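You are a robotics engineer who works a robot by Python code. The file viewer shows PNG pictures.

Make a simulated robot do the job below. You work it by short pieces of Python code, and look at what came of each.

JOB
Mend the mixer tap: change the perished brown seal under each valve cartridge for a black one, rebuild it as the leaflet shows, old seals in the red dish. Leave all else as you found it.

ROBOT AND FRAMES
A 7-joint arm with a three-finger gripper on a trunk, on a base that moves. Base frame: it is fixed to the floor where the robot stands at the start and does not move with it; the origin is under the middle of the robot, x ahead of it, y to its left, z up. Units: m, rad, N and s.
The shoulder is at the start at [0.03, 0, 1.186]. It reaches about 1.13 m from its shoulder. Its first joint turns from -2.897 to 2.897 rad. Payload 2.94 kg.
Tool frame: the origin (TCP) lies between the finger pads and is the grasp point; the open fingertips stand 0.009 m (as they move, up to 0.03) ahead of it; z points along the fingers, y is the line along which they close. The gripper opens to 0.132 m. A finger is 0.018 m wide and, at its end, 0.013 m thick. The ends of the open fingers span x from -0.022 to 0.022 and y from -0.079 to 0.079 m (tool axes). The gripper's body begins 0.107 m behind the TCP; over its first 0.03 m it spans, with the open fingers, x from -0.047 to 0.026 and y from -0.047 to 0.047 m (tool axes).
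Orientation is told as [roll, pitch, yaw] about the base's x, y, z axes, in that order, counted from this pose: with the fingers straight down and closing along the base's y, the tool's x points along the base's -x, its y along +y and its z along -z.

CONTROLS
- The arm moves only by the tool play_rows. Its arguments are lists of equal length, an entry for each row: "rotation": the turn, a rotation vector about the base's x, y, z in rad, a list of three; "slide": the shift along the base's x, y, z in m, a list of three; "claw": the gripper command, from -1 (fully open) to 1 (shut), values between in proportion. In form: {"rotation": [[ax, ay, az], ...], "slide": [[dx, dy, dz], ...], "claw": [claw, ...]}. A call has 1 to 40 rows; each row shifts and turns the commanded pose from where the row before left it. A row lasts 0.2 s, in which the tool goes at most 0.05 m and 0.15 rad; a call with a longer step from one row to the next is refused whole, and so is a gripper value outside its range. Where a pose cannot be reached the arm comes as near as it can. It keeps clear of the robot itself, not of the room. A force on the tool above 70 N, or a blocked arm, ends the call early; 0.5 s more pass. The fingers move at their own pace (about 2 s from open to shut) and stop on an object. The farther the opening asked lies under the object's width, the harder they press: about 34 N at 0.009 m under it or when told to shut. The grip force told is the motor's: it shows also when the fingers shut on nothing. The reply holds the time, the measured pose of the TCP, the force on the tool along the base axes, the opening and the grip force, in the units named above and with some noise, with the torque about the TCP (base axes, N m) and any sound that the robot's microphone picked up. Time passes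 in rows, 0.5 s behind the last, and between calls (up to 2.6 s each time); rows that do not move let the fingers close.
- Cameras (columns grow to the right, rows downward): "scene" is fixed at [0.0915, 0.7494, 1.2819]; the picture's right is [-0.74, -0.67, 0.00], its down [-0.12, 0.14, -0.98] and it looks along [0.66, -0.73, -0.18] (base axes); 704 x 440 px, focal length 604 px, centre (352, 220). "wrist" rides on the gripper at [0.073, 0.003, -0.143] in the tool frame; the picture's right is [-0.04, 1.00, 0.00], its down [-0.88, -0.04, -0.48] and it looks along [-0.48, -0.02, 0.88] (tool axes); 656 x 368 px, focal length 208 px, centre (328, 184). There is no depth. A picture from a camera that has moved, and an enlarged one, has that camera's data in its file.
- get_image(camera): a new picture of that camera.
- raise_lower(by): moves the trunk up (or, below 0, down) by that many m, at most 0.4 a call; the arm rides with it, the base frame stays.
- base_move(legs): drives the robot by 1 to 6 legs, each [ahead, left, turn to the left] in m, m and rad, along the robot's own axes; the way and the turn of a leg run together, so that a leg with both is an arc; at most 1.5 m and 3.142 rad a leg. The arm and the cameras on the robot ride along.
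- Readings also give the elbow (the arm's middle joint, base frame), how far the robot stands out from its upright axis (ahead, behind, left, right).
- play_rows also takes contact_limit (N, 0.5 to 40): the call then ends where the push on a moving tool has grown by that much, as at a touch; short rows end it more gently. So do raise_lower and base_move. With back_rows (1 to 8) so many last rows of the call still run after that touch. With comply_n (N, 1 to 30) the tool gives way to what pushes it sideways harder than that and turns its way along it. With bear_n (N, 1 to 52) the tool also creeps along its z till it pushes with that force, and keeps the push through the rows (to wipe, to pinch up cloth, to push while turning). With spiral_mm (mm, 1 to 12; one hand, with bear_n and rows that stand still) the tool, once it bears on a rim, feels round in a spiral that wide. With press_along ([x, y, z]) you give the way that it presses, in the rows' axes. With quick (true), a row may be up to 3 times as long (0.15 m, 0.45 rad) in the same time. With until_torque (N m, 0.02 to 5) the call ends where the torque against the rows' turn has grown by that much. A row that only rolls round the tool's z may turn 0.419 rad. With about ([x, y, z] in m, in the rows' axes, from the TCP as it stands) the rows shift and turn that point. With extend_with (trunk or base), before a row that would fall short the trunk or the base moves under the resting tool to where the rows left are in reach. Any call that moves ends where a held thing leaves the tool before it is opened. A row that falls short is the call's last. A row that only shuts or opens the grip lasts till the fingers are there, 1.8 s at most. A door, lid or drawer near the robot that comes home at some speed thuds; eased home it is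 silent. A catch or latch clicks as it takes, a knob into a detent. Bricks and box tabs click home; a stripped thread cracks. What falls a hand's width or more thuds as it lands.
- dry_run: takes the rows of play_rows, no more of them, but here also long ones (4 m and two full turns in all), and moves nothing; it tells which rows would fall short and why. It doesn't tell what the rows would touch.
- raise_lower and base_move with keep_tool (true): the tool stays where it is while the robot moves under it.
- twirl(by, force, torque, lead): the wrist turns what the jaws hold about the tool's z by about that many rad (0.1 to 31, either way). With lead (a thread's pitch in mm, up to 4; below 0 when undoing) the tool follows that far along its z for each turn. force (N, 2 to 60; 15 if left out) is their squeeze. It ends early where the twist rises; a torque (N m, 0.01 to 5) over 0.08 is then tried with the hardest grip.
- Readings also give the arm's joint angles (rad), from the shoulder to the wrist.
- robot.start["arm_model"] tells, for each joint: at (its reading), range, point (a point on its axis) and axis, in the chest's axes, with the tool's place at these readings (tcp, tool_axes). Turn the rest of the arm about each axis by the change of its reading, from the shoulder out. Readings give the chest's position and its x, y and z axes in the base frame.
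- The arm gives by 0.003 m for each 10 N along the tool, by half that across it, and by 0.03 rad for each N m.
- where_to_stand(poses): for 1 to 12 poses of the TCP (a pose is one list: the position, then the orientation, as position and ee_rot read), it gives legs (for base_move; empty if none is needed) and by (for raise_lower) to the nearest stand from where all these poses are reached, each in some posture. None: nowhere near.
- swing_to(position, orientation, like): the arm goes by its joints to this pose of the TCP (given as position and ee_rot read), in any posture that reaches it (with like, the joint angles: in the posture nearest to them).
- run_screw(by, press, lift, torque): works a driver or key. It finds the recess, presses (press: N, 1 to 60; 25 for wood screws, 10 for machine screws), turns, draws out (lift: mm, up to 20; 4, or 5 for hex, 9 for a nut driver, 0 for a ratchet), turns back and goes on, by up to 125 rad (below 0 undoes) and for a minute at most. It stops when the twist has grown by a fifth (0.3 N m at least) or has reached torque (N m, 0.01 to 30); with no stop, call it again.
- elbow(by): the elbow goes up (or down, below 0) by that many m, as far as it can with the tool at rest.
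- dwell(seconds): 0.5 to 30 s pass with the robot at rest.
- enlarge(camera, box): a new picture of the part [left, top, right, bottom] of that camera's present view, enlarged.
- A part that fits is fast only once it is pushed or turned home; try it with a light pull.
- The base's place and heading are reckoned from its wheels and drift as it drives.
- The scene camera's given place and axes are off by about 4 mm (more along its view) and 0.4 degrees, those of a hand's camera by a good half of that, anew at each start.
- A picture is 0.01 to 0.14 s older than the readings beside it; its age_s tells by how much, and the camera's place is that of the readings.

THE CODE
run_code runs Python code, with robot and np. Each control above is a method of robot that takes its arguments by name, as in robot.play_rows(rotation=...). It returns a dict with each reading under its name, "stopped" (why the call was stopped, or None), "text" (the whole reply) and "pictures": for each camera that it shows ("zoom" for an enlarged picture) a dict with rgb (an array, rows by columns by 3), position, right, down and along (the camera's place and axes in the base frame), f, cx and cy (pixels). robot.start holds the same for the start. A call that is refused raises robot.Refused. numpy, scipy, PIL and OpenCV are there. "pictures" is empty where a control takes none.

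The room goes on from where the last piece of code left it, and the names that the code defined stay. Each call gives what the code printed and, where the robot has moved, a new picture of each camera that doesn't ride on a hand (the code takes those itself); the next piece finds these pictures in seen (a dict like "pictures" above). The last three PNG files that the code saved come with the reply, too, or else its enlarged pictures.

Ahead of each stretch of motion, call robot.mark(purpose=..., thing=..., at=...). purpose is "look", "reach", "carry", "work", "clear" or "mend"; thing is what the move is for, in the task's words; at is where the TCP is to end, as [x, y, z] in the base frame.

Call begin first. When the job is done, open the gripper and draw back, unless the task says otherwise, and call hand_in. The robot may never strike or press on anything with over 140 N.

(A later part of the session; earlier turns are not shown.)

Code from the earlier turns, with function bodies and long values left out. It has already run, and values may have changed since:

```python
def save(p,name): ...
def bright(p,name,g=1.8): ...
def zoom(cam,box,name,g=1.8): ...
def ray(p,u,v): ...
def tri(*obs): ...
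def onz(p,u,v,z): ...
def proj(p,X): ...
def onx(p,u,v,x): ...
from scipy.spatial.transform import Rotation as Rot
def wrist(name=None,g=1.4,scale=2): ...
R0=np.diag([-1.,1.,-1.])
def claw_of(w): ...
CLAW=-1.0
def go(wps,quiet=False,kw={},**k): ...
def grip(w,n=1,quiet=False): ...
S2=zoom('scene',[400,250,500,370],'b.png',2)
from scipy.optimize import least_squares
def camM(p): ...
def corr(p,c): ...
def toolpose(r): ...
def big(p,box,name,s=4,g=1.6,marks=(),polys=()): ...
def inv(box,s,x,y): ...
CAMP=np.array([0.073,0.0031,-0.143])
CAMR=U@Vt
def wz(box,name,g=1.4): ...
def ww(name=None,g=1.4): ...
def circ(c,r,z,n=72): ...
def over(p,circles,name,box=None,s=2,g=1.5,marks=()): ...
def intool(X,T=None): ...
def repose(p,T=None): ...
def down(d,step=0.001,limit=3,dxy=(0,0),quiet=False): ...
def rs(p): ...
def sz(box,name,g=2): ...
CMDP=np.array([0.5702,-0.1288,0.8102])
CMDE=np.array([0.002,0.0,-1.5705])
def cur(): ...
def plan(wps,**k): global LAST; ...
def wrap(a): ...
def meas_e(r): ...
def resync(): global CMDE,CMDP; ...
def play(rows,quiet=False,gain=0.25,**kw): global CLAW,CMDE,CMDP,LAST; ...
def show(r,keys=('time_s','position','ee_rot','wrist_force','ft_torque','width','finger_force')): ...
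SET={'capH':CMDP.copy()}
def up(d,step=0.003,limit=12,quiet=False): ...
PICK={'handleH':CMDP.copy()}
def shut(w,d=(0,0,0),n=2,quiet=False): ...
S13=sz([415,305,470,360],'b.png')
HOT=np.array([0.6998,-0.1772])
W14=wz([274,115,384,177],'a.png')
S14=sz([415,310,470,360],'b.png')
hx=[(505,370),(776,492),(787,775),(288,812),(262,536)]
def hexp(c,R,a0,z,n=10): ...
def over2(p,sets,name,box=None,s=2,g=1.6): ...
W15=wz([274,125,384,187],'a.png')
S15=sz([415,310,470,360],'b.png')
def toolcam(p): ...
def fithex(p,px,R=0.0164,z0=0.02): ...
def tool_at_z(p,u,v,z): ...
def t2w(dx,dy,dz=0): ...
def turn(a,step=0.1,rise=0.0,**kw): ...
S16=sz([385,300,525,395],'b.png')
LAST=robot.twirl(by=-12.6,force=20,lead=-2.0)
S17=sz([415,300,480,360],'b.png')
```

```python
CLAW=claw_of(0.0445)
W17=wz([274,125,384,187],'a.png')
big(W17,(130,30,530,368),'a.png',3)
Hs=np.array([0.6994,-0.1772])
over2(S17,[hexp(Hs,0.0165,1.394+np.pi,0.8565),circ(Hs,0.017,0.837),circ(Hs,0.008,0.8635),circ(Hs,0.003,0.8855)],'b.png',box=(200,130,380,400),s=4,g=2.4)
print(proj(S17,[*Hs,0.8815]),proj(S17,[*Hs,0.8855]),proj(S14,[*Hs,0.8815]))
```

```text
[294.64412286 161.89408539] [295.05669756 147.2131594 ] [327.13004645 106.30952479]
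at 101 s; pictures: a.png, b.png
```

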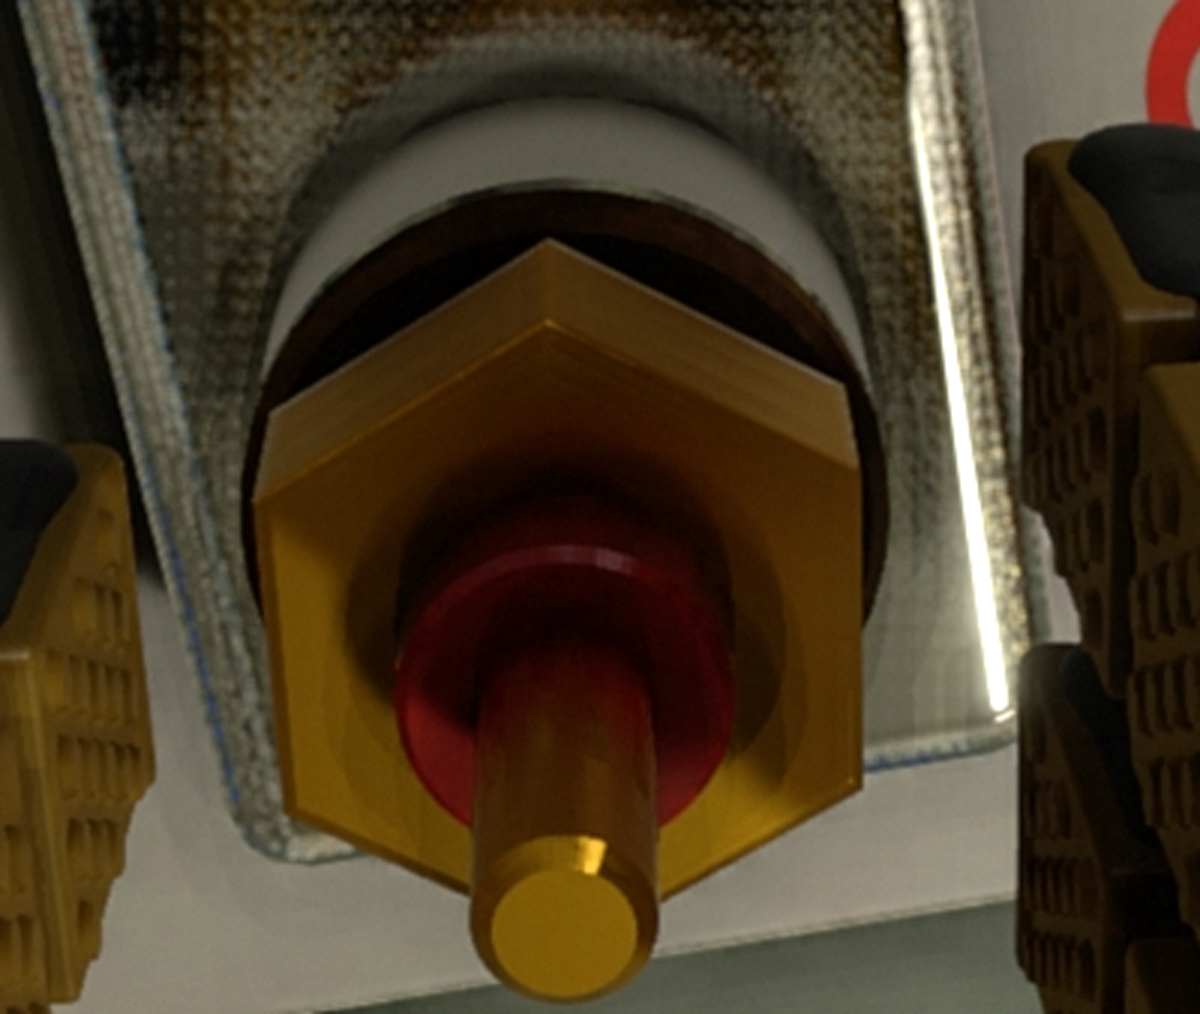

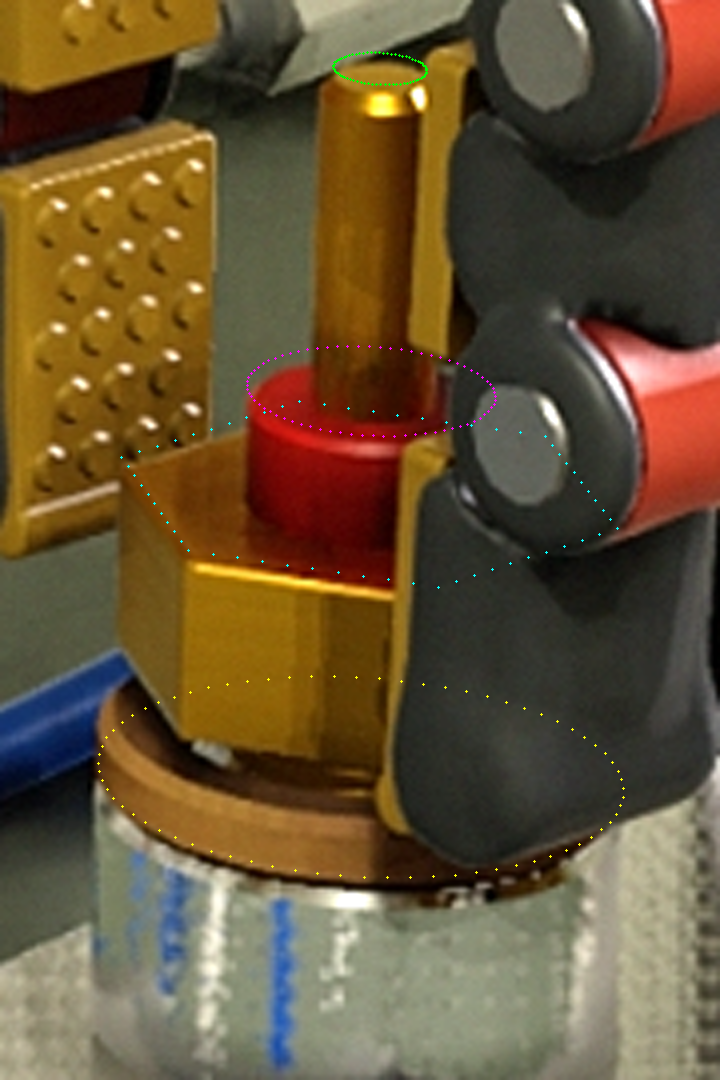

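```python
v,e=fithex(W17,[np.array([130+x/3,30+y/3]) for x,y in [(548,322),(861,470),(861,789),(286,812),(255,501)]]); print(v,e)
shut(0.020,t2w(v[0],v[1],-0.0005))
turn(0.8,step=0.2)
up(0.004,step=0.001,limit=5)
W18=wz([274,125,384,187],'a.png')
S18=sz([415,300,480,360],'b.png')
```

```text
[ 0.0015 -0.0005  0.0208 -0.005 ] 1.1
time_s=102.7 position=[0.6997, -0.1797, 0.8767] ee_rot=[0.001, -0.005, 1.394] wrist_force=[1.1, -0.8, 0.0] ft_torque=[-0.02, -0.05, -0.01] width=0.0289 finger_force=27.8
    ['mean force: [1.21, -0.35, 0.39]']
    cmd [ 0.6995 -0.1798  0.8767] [ 1.000e-03 -5.000e-03 -4.889e+00]
time_s=103.9 position=[0.7014, -0.1793, 0.8783] ee_rot=[-0.002, -0.005, 2.198] wrist_force=[3.6, 0.8, 0.2] ft_torque=[0.0, -0.04, -0.04] width=0.0289 finger_force=27.6
    cmd [ 0.6995 -0.1798  0.8767] [ 1.000e-03 -5.000e-03 -4.089e+00]
time_s=105.1 position=[0.7013, -0.1793, 0.8783] ee_rot=[-0.003, -0.006, 2.202] wrist_force=[3.6, 0.3, 0.0] ft_torque=[-0.02, -0.03, -0.04] width=0.0289 finger_force=27.7
    ["stopped in row 3: the force on the tool changed by as much as was asked; the commanded pose now lies on the row's line, as far along as the tool got"]
    cmd [ 0.6995 -0.1798  0.8783] [ 1.000e-03 -5.000e-03 -4.089e+00]
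at 105 s; pictures: scene, a.png, b.png
```

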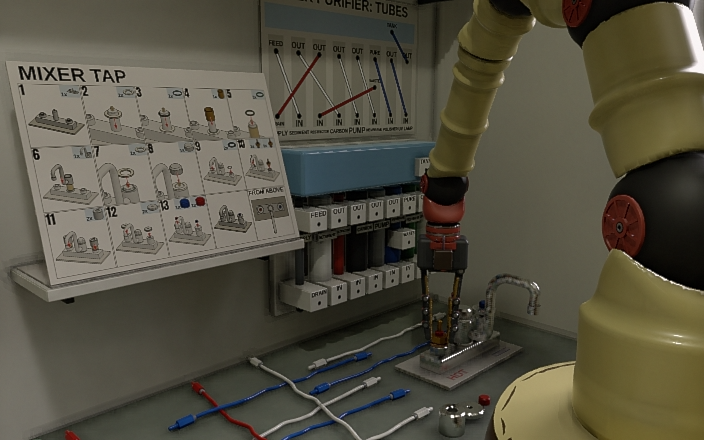

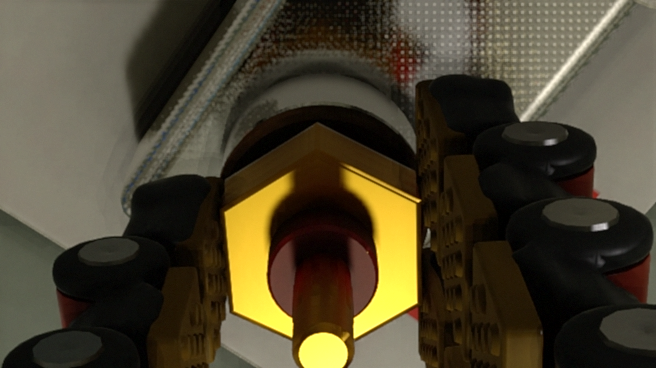

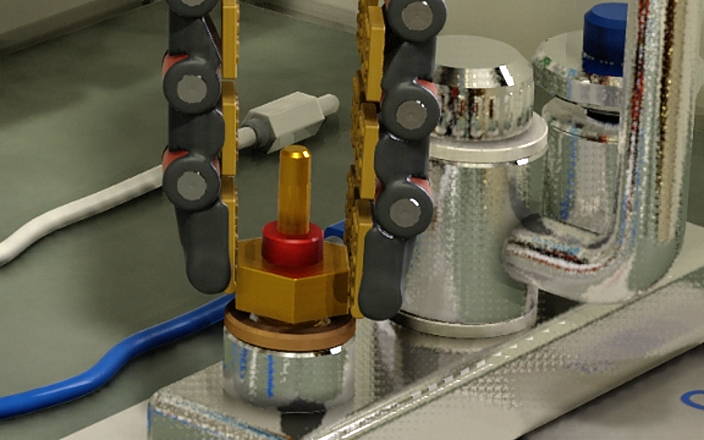

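```python
def meas_e(r):
    e=np.array(r['ee_rot'],float); q=r['joint angles']; g=r['robot x, y, heading'][2]-q[0]-q[6]
    e[2]=g+wrap(e[2]-g); return e
CMDE[2]=meas_e(LAST)[2]-0.005; print(CMDE)
def spin(a,w_end=None,pre=None,d=(0,0,0),step=0.40,**kw):
    """roll about the tool's own z; optional opening first and closing after"""
    z=-(Rot.from_euler('xyz',CMDE).as_matrix()@R0)[:,2]
    n=int(np.ceil(abs(a)/step))+1; wts=np.ones(n); wts[0]=wts[-1]=0.5; wts/=wts.sum()
    rot=[(z*a*x).tolist() for x in wts]; sl=[[0,0,0]]*n; cl=[CLAW]*n
    if pre is not None:
        c=claw_of(pre); rot=[[0,0,0]]+rot; sl=[[0,0,0]]+sl; cl=[c]*(n+1)
    if np.linalg.norm(d)>0:
        rot=rot+[[0,0,0]]; sl=sl+[[float(x) for x in d]]; cl=cl+[cl[-1]]
    if w_end is not None:
        rot=rot+[[0,0,0]]; sl=sl+[[0,0,0]]; cl=cl+[claw_of(w_end)]
    return play(dict(rotation=rot,slide=sl,claw=cl),gain=0,**kw)
# level the tool on the way back, fingers open
grip(0.040,quiet=True)
go([[0.7003,-0.1783,0.8775]],yaw=CMDE[2]-0.14,v=0.03,wv=0.7,quiet=True,nmin=1)
spin(-(5*np.pi/3-0.14))
W19=wz([274,125,384,187],'a.png')
big(W19,(130,30,530,368),'a.png',3)
print(LAST['joint angles'])
```

```text
[ 1.000e-03 -5.000e-03  2.197e+00]
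time_s=109.9 position=[0.7009, -0.1783, 0.8753] ee_rot=[-0.002, -0.003, -3.045] wrist_force=[-0.5, -1.4, -0.7] ft_torque=[0.0, 0.03, 0.02] width=0.04 finger_force=0.1
    cmd [ 0.7003 -0.1784  0.8773] [-1.00e-03  0.00e+00 -3.04e+00]
[0.888, 0.48, 0.588, 1.438, 0.003, 0.634, 2.407]
at 110 s; pictures: scene, a.png
```

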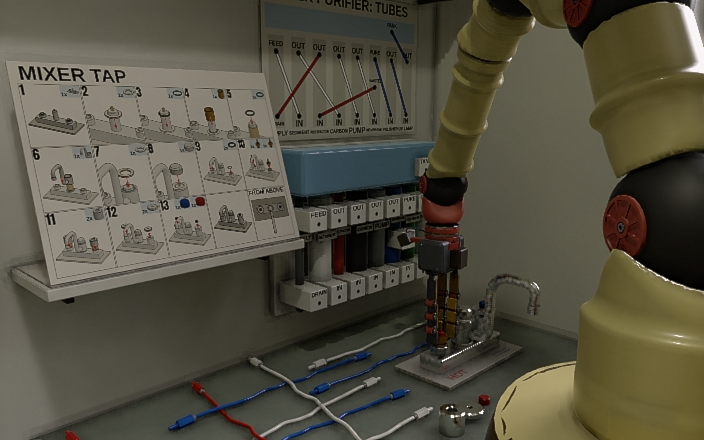

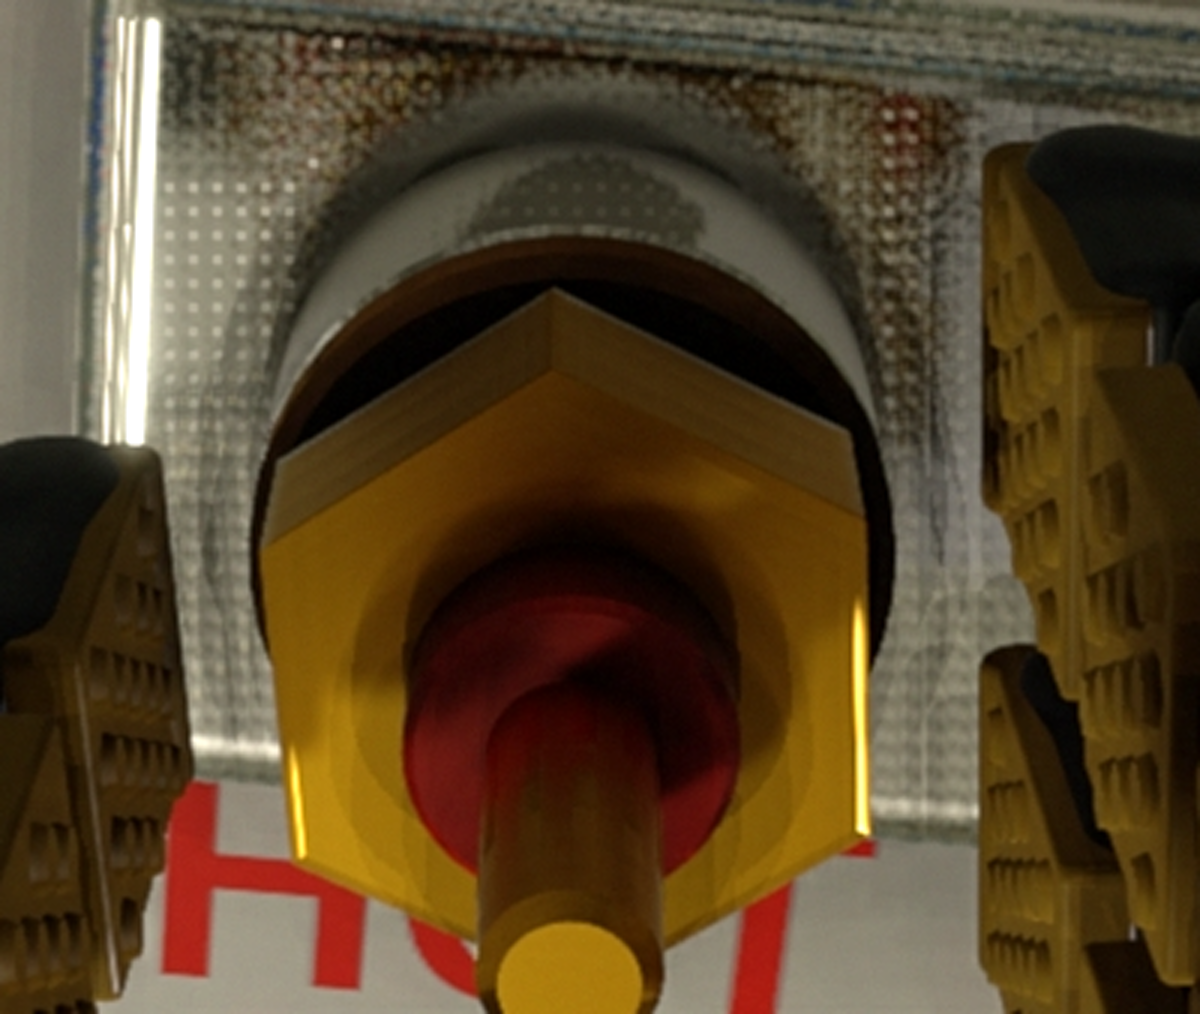

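```python
print(fithex(W19,[np.array([130+x/3,30+y/3]) for x,y in [(553,370),(866,518),(870,836),(296,858),(261,546)]]))
grip(0.021,quiet=True)
spin(5*np.pi/3,d=(0,0,0.001))
up(0.005,step=0.001,limit=5)
S20=sz([415,300,480,360],'b.png')
```

```text
(array([-0.0005, -0.0002,  0.0196, -0.0074]), np.float64(1.12))
time_s=115.0 position=[0.701, -0.1792, 0.8778] ee_rot=[0.004, -0.003, 2.201] wrist_force=[0.3, -2.8, -0.1] ft_torque=[-0.07, 0.07, 0.04] width=0.0287 finger_force=26.3
    cmd [ 0.7004 -0.1783  0.8778] [ 0.000e+00 -1.000e-03  2.195e+00]
time_s=116.4 position=[0.7009, -0.1785, 0.8806] ee_rot=[0.004, -0.001, 2.2] wrist_force=[-0.3, -4.4, -2.1] ft_torque=[-0.18, 0.06, -0.04] width=0.0287 finger_force=26.4
    cmd [ 0.7004 -0.1783  0.8828] [ 0.000e+00 -1.000e-03  2.195e+00]
at 116 s; pictures: scene, b.png
```

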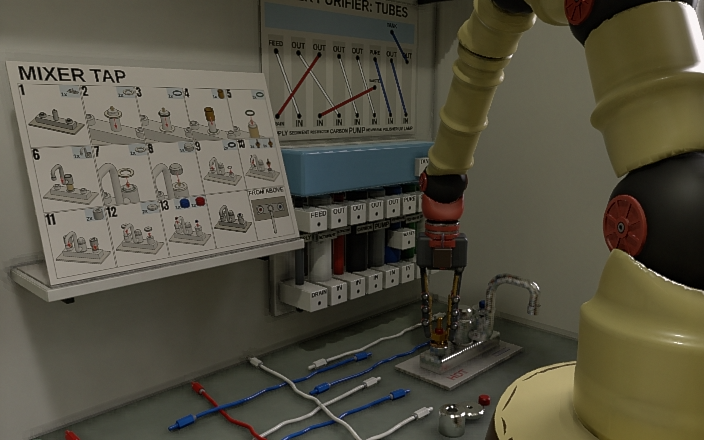

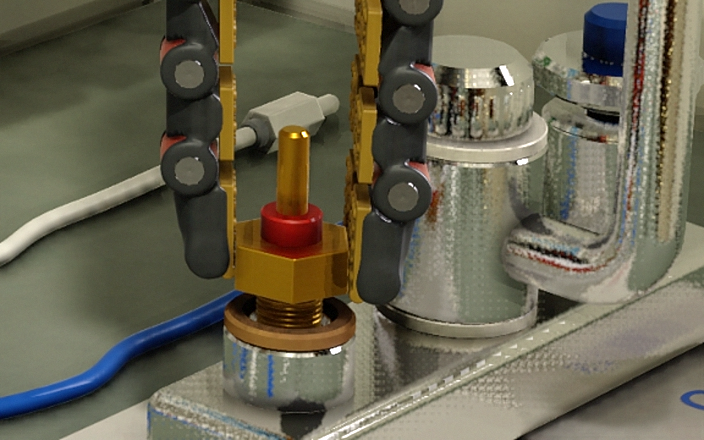

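```python
robot.mark(purpose='carry',thing='hot valve cartridge',at=[0.562,0.055,0.835])
n=10
rows=dict(rotation=[[0,0,0]]*n,slide=[[0,-0.0012,0.001]]+[[0,0,0.003]]*(n-1),claw=[CLAW]*n)
play(rows,contact_limit=10)
S21=sz([415,290,480,360],'b.png')
W21=wz([274,125,384,187],'a.png')
```

```text
time_s=118.9 position=[0.7009, -0.1786, 0.9098] ee_rot=[-0.001, -0.005, 2.197] wrist_force=[0.0, 0.1, -0.2] ft_torque=[-0.01, -0.01, 0.01] width=0.0287 finger_force=26.4
    cmd [ 0.7005 -0.1793  0.9105] [ 0.000e+00 -2.000e-03  2.195e+00]
at 119 s; pictures: scene, b.png, a.png
```

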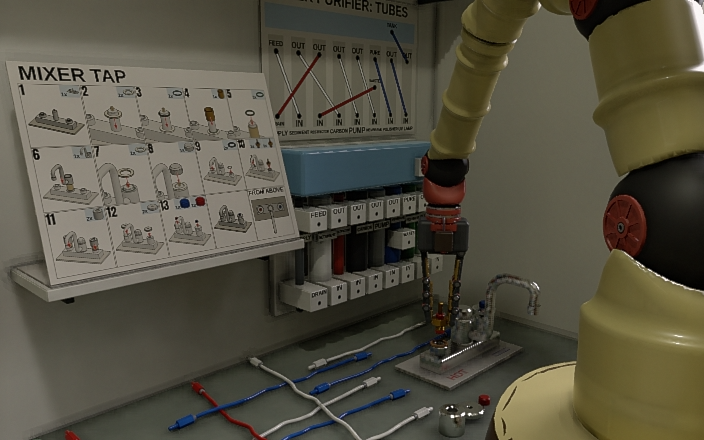

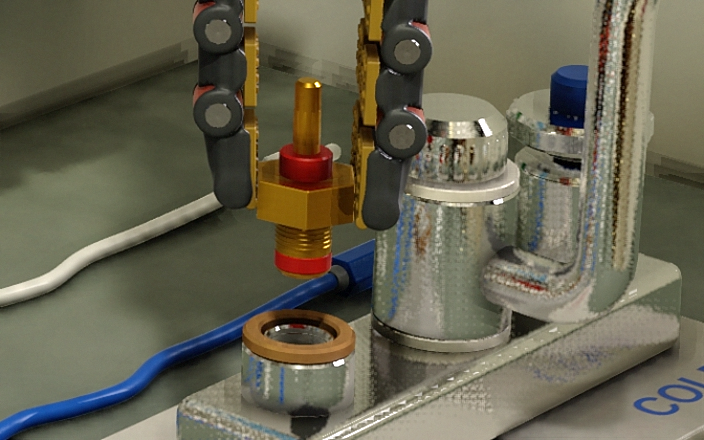

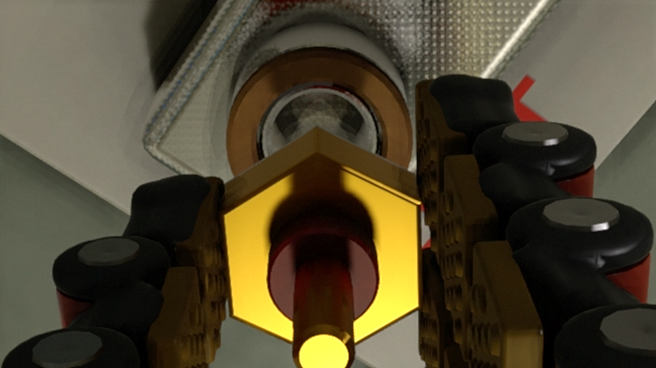

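```python
P_cart=np.array([0.562,0.055])
go([[*CMDP[:2],0.935],[0.61,-0.02,0.925],[*P_cart,0.89],[*P_cart,0.836]],yaw=np.pi/2,yaw_span=(0.05,0.8),v=0.18,rnd=0.03)
down(0.018,step=0.001,limit=2.5)
SET['cartH']=CMDP.copy()
W22=wz([274,125,384,187],'a.png')
S22=sz([385,380,465,440],'b.png')
```

```text
time_s=121.8 position=[0.5608, 0.0544, 0.8378] ee_rot=[-0.001, 0.003, 1.571] wrist_force=[0.5, 0.5, -1.3] ft_torque=[0.0, -0.01, -0.03] width=0.0287 finger_force=26.4
    cmd [0.5617 0.0548 0.8364] [-0.000e+00  1.000e-03  1.571e+00]
time_s=123.9 position=[0.5621, 0.0546, 0.8312] ee_rot=[0.0, 0.003, 1.571] wrist_force=[0.7, -0.4, -0.8] ft_torque=[-0.01, 0.03, 0.0] width=0.0287 finger_force=26.4
    ["stopped in row 8: the force on the tool changed by as much as was asked; the commanded pose now lies on the row's line, as far along as the tool got"]
    cmd [0.5617 0.0548 0.8312] [-0.000e+00  1.000e-03  1.571e+00]
at 124 s; pictures: scene, a.png, b.png
```

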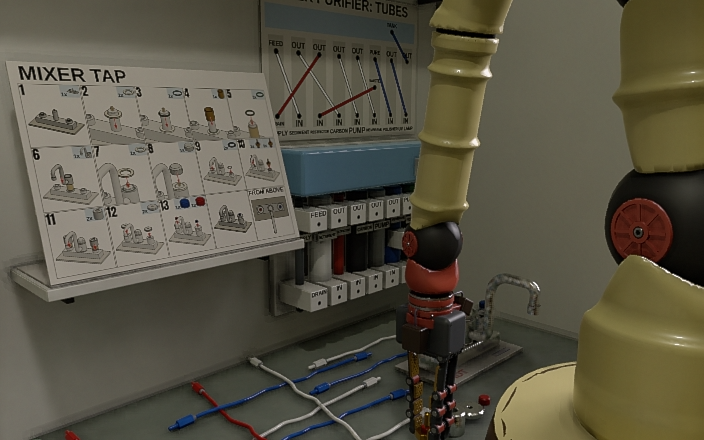

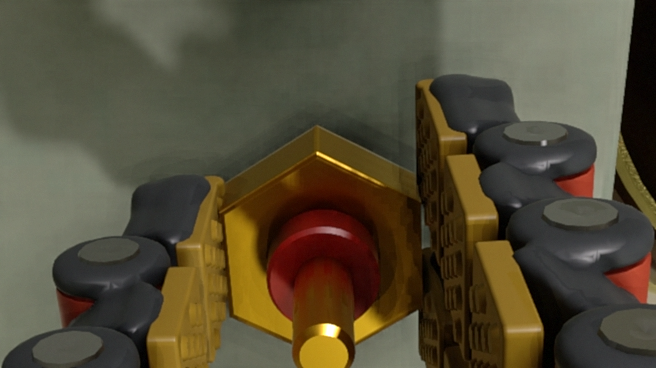

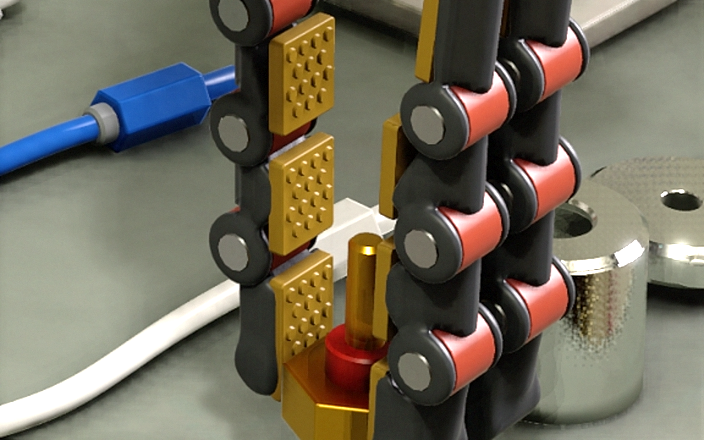

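```python
Hs=np.array([0.6994,-0.1772])
over2(S21,[hexp(Hs,0.0165,2.197+np.pi,0.8902),hexp(Hs,0.0165,2.197+np.pi,0.8782),circ(Hs,0.009,0.8602),circ(Hs,0.009,0.8575),circ(Hs,0.017,0.837),circ(Hs,0.003,0.9192)],'a.png',box=(225,70,385,380),s=4,g=2.4)
LAST=robot.dwell(seconds=0.6); show(LAST)
```

```text
time_s=124.5 position=[0.5625, 0.0549, 0.8314] ee_rot=[0.0, 0.003, 1.571] wrist_force=[-0.6, 0.2, -0.6] ft_torque=[0.02, 0.03, 0.0] width=0.0287 finger_force=26.2
    ['mean force: [0.21, 0.21, -0.72]']
at 125 s; pictures: scene, a.png
```

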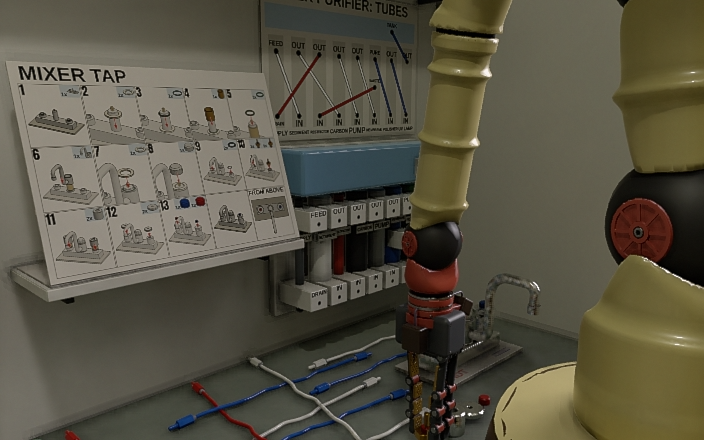

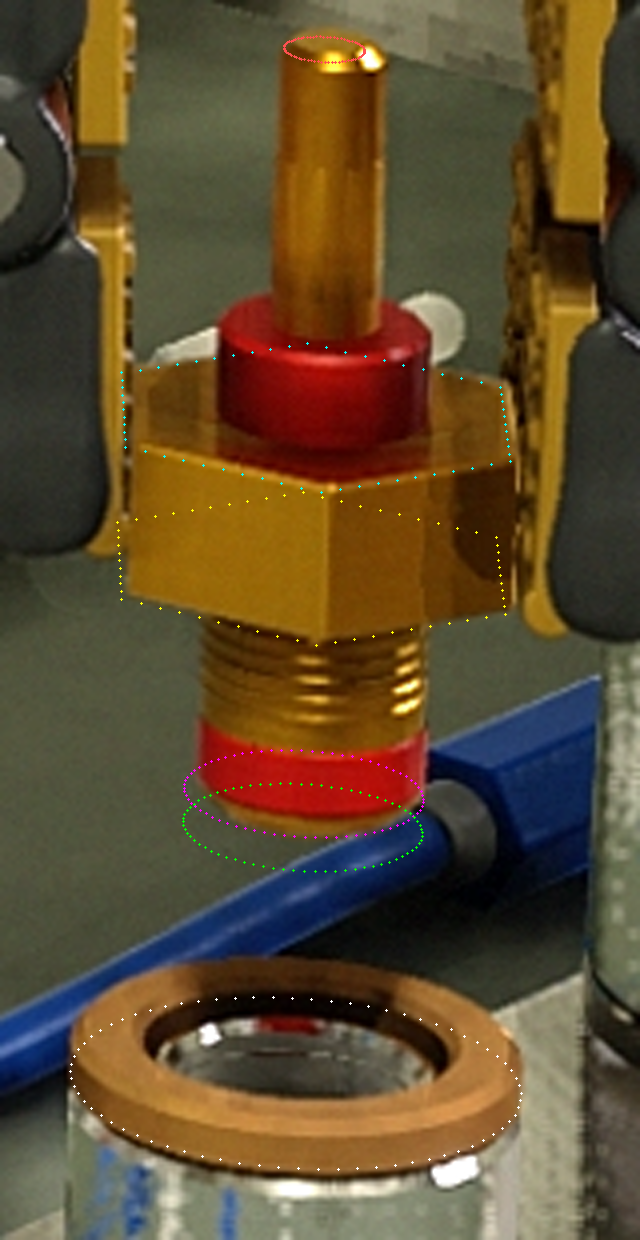

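```python
def nudge(d,hold=3):
    return play(dict(rotation=[[0,0,0]]*(1+hold),slide=[[float(x) for x in d]]+[[0,0,0]]*hold,claw=[CLAW]*(1+hold)),gain=0)
nudge([0,0,-0.0014])
```

```text
time_s=125.4 position=[0.5624, 0.0548, 0.8312] ee_rot=[0.0, 0.005, 1.571] wrist_force=[-1.4, -0.6, 2.1] ft_torque=[-0.04, 0.02, 0.01] width=0.0287 finger_force=26.2
    ['mean force: [-0.4, -0.48, 1.33]']
    cmd [0.5617 0.0548 0.8298] [-0.000e+00  1.000e-03  1.571e+00]
at 125 s; pictures: scene
```

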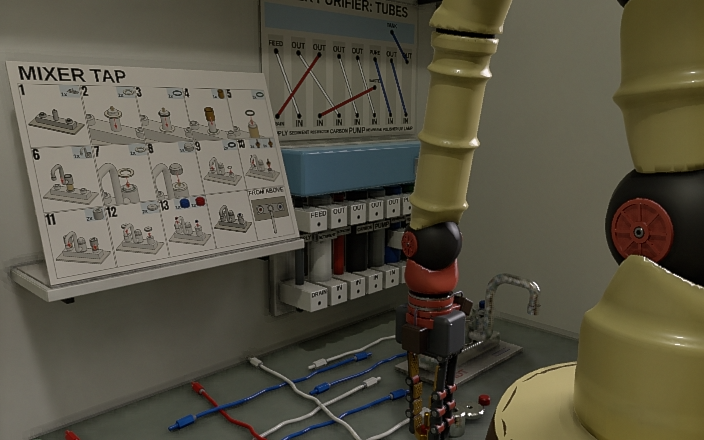

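```python
SET['cartH']=np.array([0.5617,0.0548,0.8310])
robot.mark(purpose='clear',thing='hot valve cartridge',at=[*CMDP[:2],0.89])
grip(0.044,quiet=True)
HOT=np.array([0.7003,-0.1780])
robot.mark(purpose='reach',thing='brown seal of the hot valve',at=[*HOT,0.867])
go([[*CMDP[:2],0.915],[*HOT,0.915],[*HOT,0.876]],yaw=2.15,yaw_span=(0.25,0.85),v=0.18,rnd=0.028)
W23=wz([274,115,384,177],'a.png')
over(W23,[(HOT,0.017,0.840),(HOT,0.016,0.841),(HOT,0.012,0.841),(HOT,0.009,0.838)],'a.png',box=(150,50,500,368),s=3)
S23=sz([415,310,470,360],'b.png')
S23b=sz([385,380,465,440],'c.png')
```

```text
time_s=129.5 position=[0.7017, -0.1779, 0.8768] ee_rot=[-0.005, 0.0, 2.147] wrist_force=[0.4, -0.4, 1.2] ft_torque=[0.0, 0.01, -0.04] width=0.0437 finger_force=0.0
    cmd [ 0.7006 -0.178   0.8762] [-1.000e-03  0.000e+00  2.149e+00]
at 129 s; pictures: scene, a.png, b.png, c.png
```

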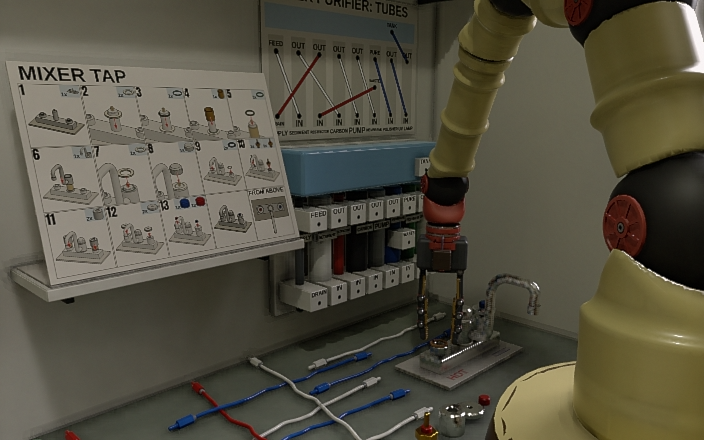

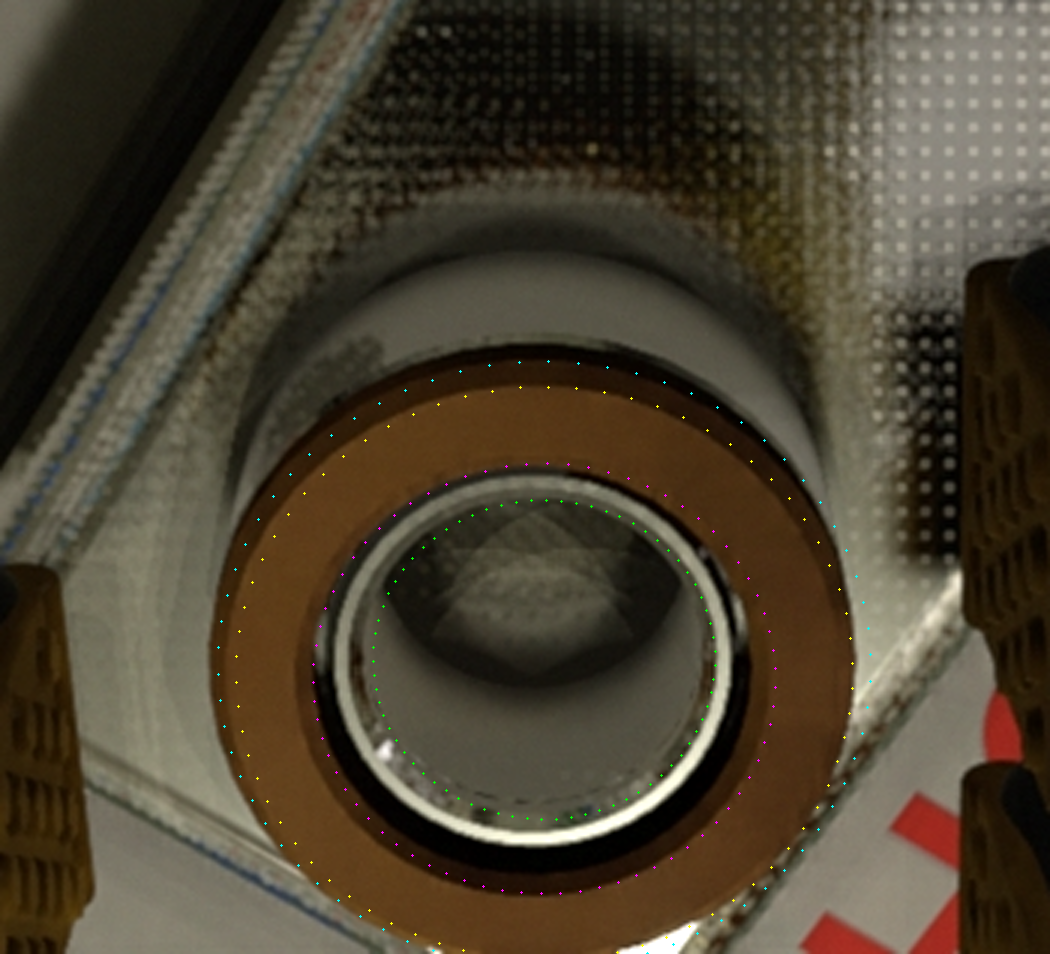

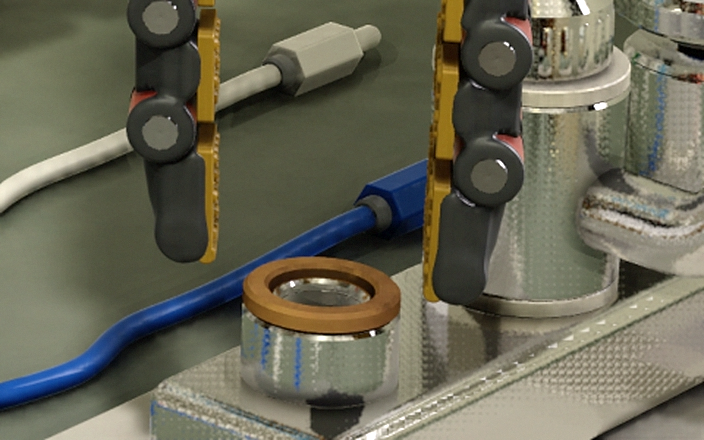

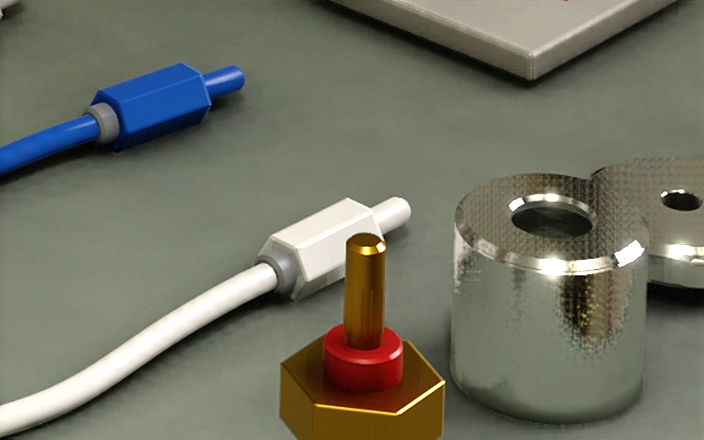

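```python
from scipy.ndimage import map_coordinates, gaussian_filter
def fitedge(p,c0,r,z0,span=0.0012,sign=0,arc=(0,360),fitz=True,chan=None,iters=3,n=120):
    """fit a level circle of radius r (tool frame) to the picture's edges; sign +1: brighter outside"""
    q=toolcam(p); a=np.asarray(p['rgb']).astype(float); g=gaussian_filter(a.mean(2) if chan is None else chan(a),0.8)
    v=np.array([c0[0],c0[1],z0],float); h,w_=g.shape
    for it in range(iters):
        pts=[]; sp=span if it==0 else span*0.6
        for th in np.radians(np.linspace(arc[0],arc[1],n,endpoint=False)):
            rr=r+np.linspace(-sp,sp,41); U=np.array([proj(q,[v[0]+x*np.cos(th),v[1]+x*np.sin(th),v[2]]) for x in rr])
            if U[:,0].min()<2 or U[:,1].min()<2 or U[:,0].max()>w_-2 or U[:,1].max()>h-2: continue
            pr=map_coordinates(g,[U[:,1]-0.5,U[:,0]-0.5],order=1); gr=np.gradient(pr); sc=np.abs(gr) if sign==0 else gr*sign
            k=int(np.argmax(sc[1:-1]))+1
            if sc[k]>0.35: pts.append(U[k])
        def f(x):
            z=x[2] if fitz else z0; out=[]
            for u in pts:
                o,d=ray(q,*u); P=o+d*(z-o[2])/d[2]; out.append((np.hypot(P[0]-x[0],P[1]-x[1])-(r if fitz else x[2]))*1e3)
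            return out
        s=least_squares(f,v if fitz else [v[0],v[1],r],loss='cauchy',f_scale=0.1,x_scale=1e-3)
        if fitz: v=s.x
        else: v[:2]=s.x[:2]; r=s.x[2]
    return s.x.round(5),len(pts),float(np.median(np.abs(s.fun)).round(3))
h=intool([*HOT,0.841]); print(h)
print('lip outer',fitedge(W23,h[:2]+[0,-0.0005],0.0105,0.0378,span=0.0006,sign=-1,fitz=False))
print('seal outer',fitedge(W23,h[:2]+[0,-0.0005],0.0168,0.037,span=0.0008,sign=1,fitz=False,arc=(60,300)))
Tn=toolpose(LAST)
def tipline(T,w,z=0.0295): return [T[0]+T[1]@np.array([x,y,z]) for x,y in [(x,w/2) for x in np.r_[np.linspace(-0.022,-0.004,8),np.linspace(0.004,0.022,8)]]+[(x,-w/2) for x in np.linspace(-0.009,0.009,8)]]
over2(S23,[tipline(Tn,0.0437),circ(Hs,0.017,0.837),circ(Hs,0.016,0.841)],'a.png',box=(150,200,500,360),s=4,g=2.4)
```

```text
[-0.0007  0.0014  0.0358]
lip outer (array([-0.00036,  0.00083,  0.01039]), 120, 0.034)
seal outer (array([-0.00052,  0.0008 ,  0.01689]), 94, 0.049)
at 129 s; pictures: a.png
```

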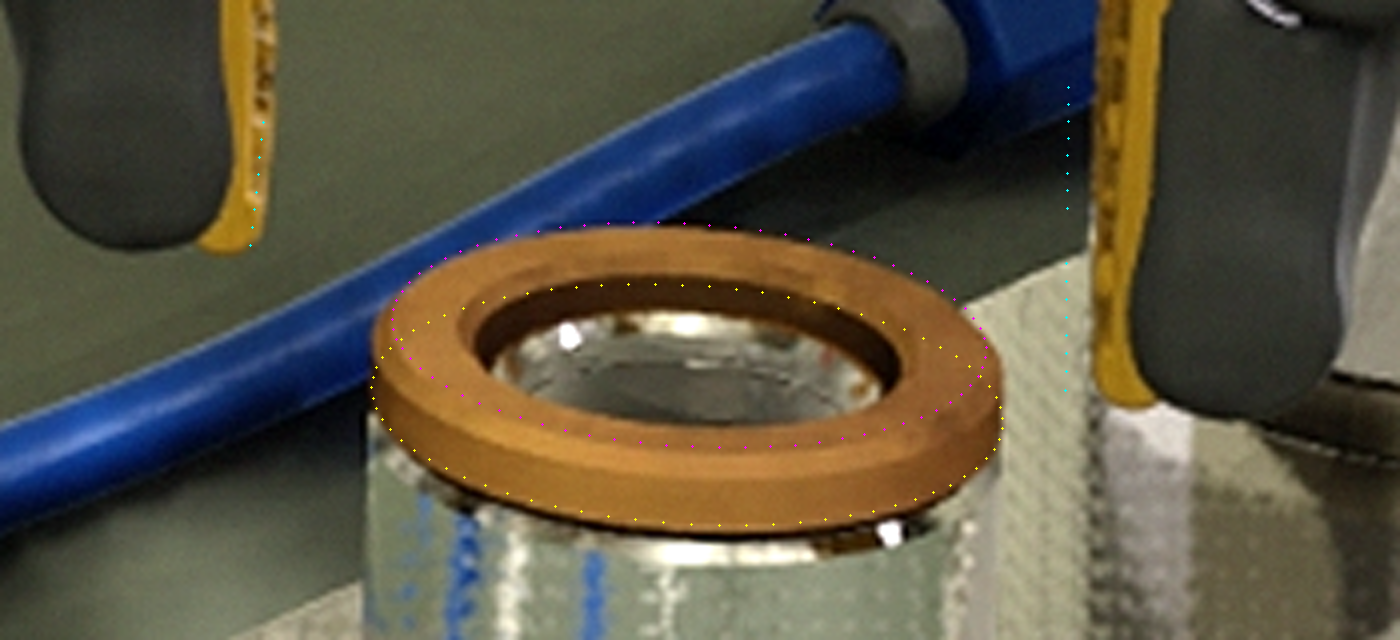

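```python
d=t2w(-0.0004,0.0008)
go([[*(CMDP[:2]+d[:2]),0.8658]],yaw=2.15,w=0.040,v=0.03)
S24=sz([415,310,470,360],'b.png')
over2(S24,[tipline(toolpose(LAST),0.04),circ(Hs,0.017,0.837),circ(Hs,0.016,0.841)],'b.png',box=(150,220,500,400),s=4,g=2.4)
W24=wz([274,125,384,187],'a.png')
print('lip outer',fitedge(W24,[0,0],0.0104,0.0275,span=0.0012,sign=-1))
```

```text
time_s=130.5 position=[0.6996, -0.1803, 0.8643] ee_rot=[-0.005, -0.002, 2.147] wrist_force=[0.2, -0.4, -0.7] ft_torque=[0.01, 0.0, -0.01] width=0.0398 finger_force=0.1
    cmd [ 0.6997 -0.1786  0.8654] [-1.000e-03 -0.000e+00  2.149e+00]
lip outer (array([-0.00048, -0.00097,  0.0268 ]), 120, 0.033)
at 131 s; pictures: scene, b.png, a.png
```

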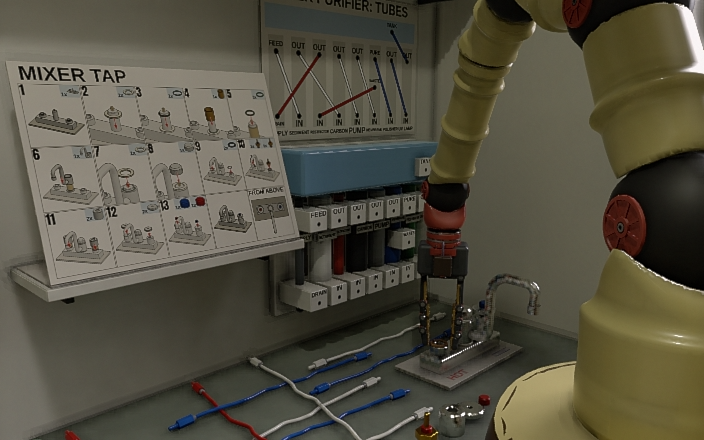

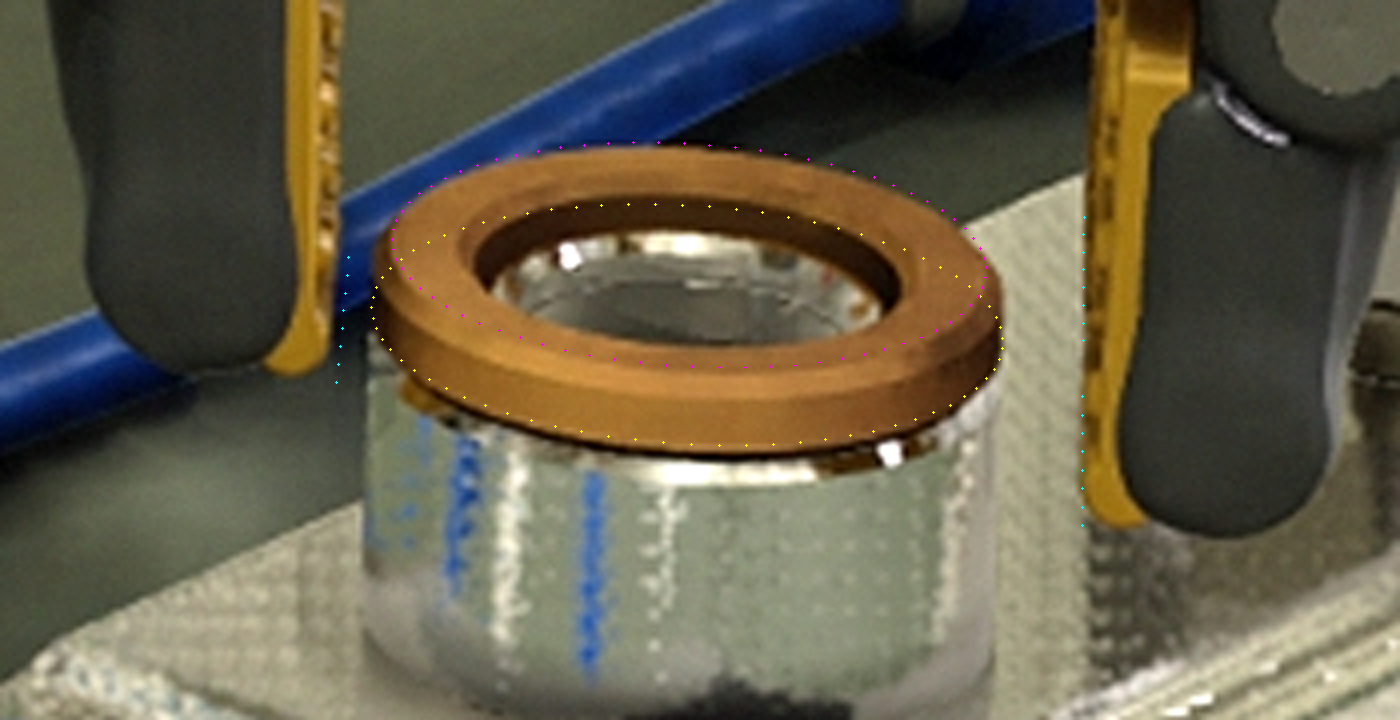

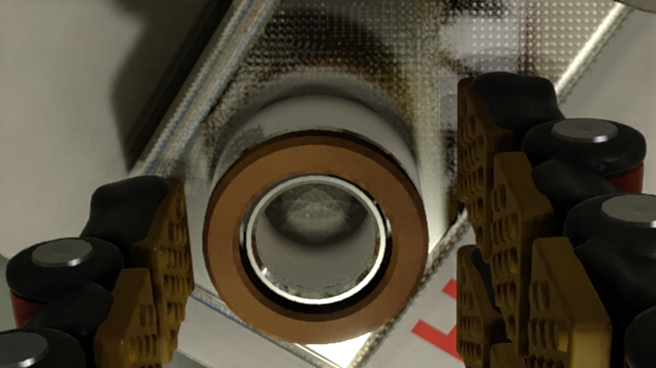

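```python
shut(0.027,t2w(-0.0004,-0.0008,-0.0007))
W25=wz([274,125,384,187],'a.png')
print('lip outer',fitedge(W25,[0,0],0.0104,0.0275,span=0.0012,sign=-1))
PICK['sealH']=(CMDP.copy(),np.array(LAST['position']))
robot.mark(purpose='carry',thing='brown seal of the hot valve',at=[0.82,0.52,0.83])
up(0.012,step=0.003,limit=8)
W26=wz([274,115,384,177],'b.png')
S26=sz([415,310,470,360],'c.png')
```

```text
time_s=131.8 position=[0.6996, -0.1781, 0.8649] ee_rot=[-0.004, -0.004, 2.145] wrist_force=[-0.1, -1.4, -0.5] ft_torque=[0.0, -0.02, 0.0] width=0.0324 finger_force=15.6
    ['mean force: [0.08, -0.04, -0.04]']
    cmd [ 0.7002 -0.1779  0.8661] [-1.000e-03 -0.000e+00  2.149e+00]
lip outer (array([0.00044, 0.00028, 0.02701]), 120, 0.033)
time_s=133.0 position=[0.7008, -0.1783, 0.8777] ee_rot=[-0.004, -0.004, 2.145] wrist_force=[0.1, 0.0, -0.2] ft_torque=[0.02, 0.01, -0.01] width=0.0324 finger_force=16.2
    cmd [ 0.7003 -0.178   0.878 ] [-2.000e-03 -1.000e-03  2.148e+00]
at 133 s; pictures: scene, a.png, b.png, c.png
```

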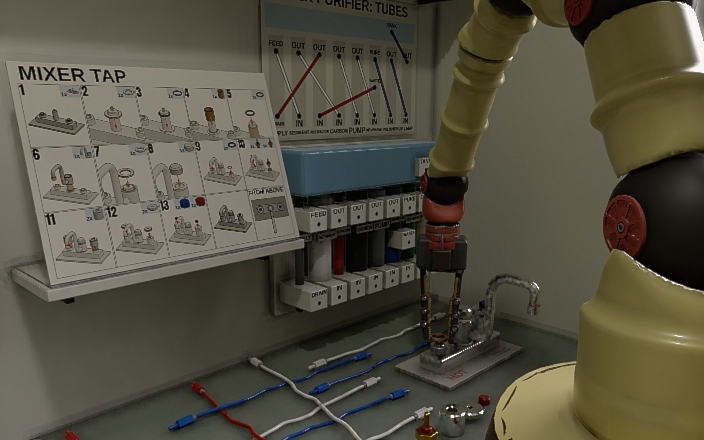

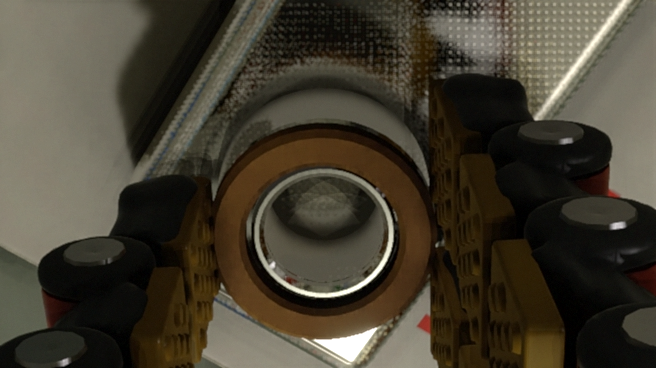

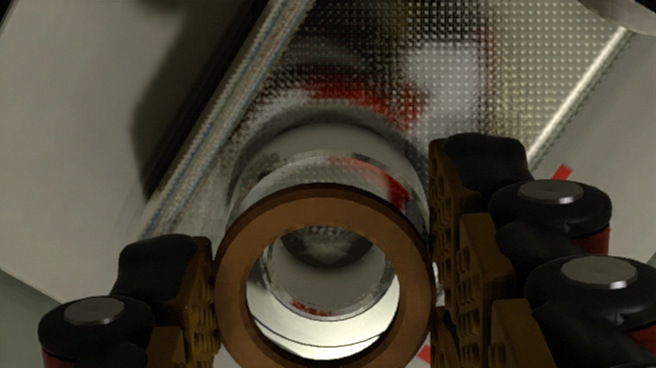

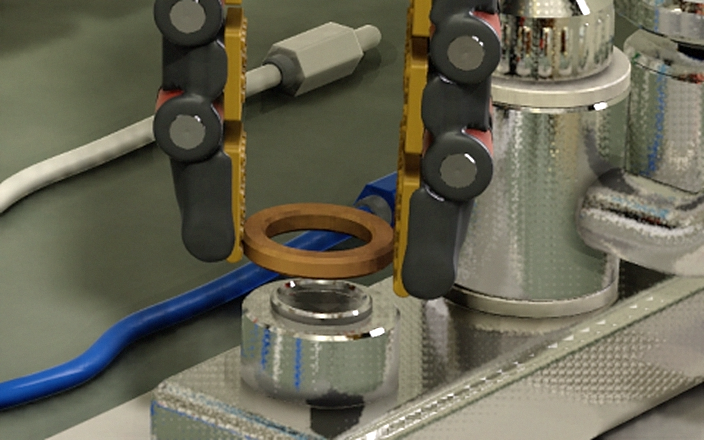

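```python
rows=plan([[*CMDP[:2],0.93],[0.72,0.15,0.96],[0.765,0.47,0.94]],yaw=0.0,yaw_span=(0.08,0.97),v=0.24,wv=0.72,rnd=0.05)
print(len(rows['claw']),robot.dry_run(**rows)['text'])
play(rows)
W27=ww('a.png',1.2)
S27=sz([0,150,320,350],'b.png')
```

```text
20 every row is in reach
time_s=138.2 position=[0.762, 0.4713, 0.9383] ee_rot=[0.002, 0.007, 0.002] wrist_force=[-0.3, 0.1, -0.7] ft_torque=[-0.01, -0.02, 0.01] width=0.0324 finger_force=15.6
    cmd [0.7642 0.4703 0.9396] [0.001 0.002 0.001]
at 138 s; pictures: scene, a.png, b.png
```

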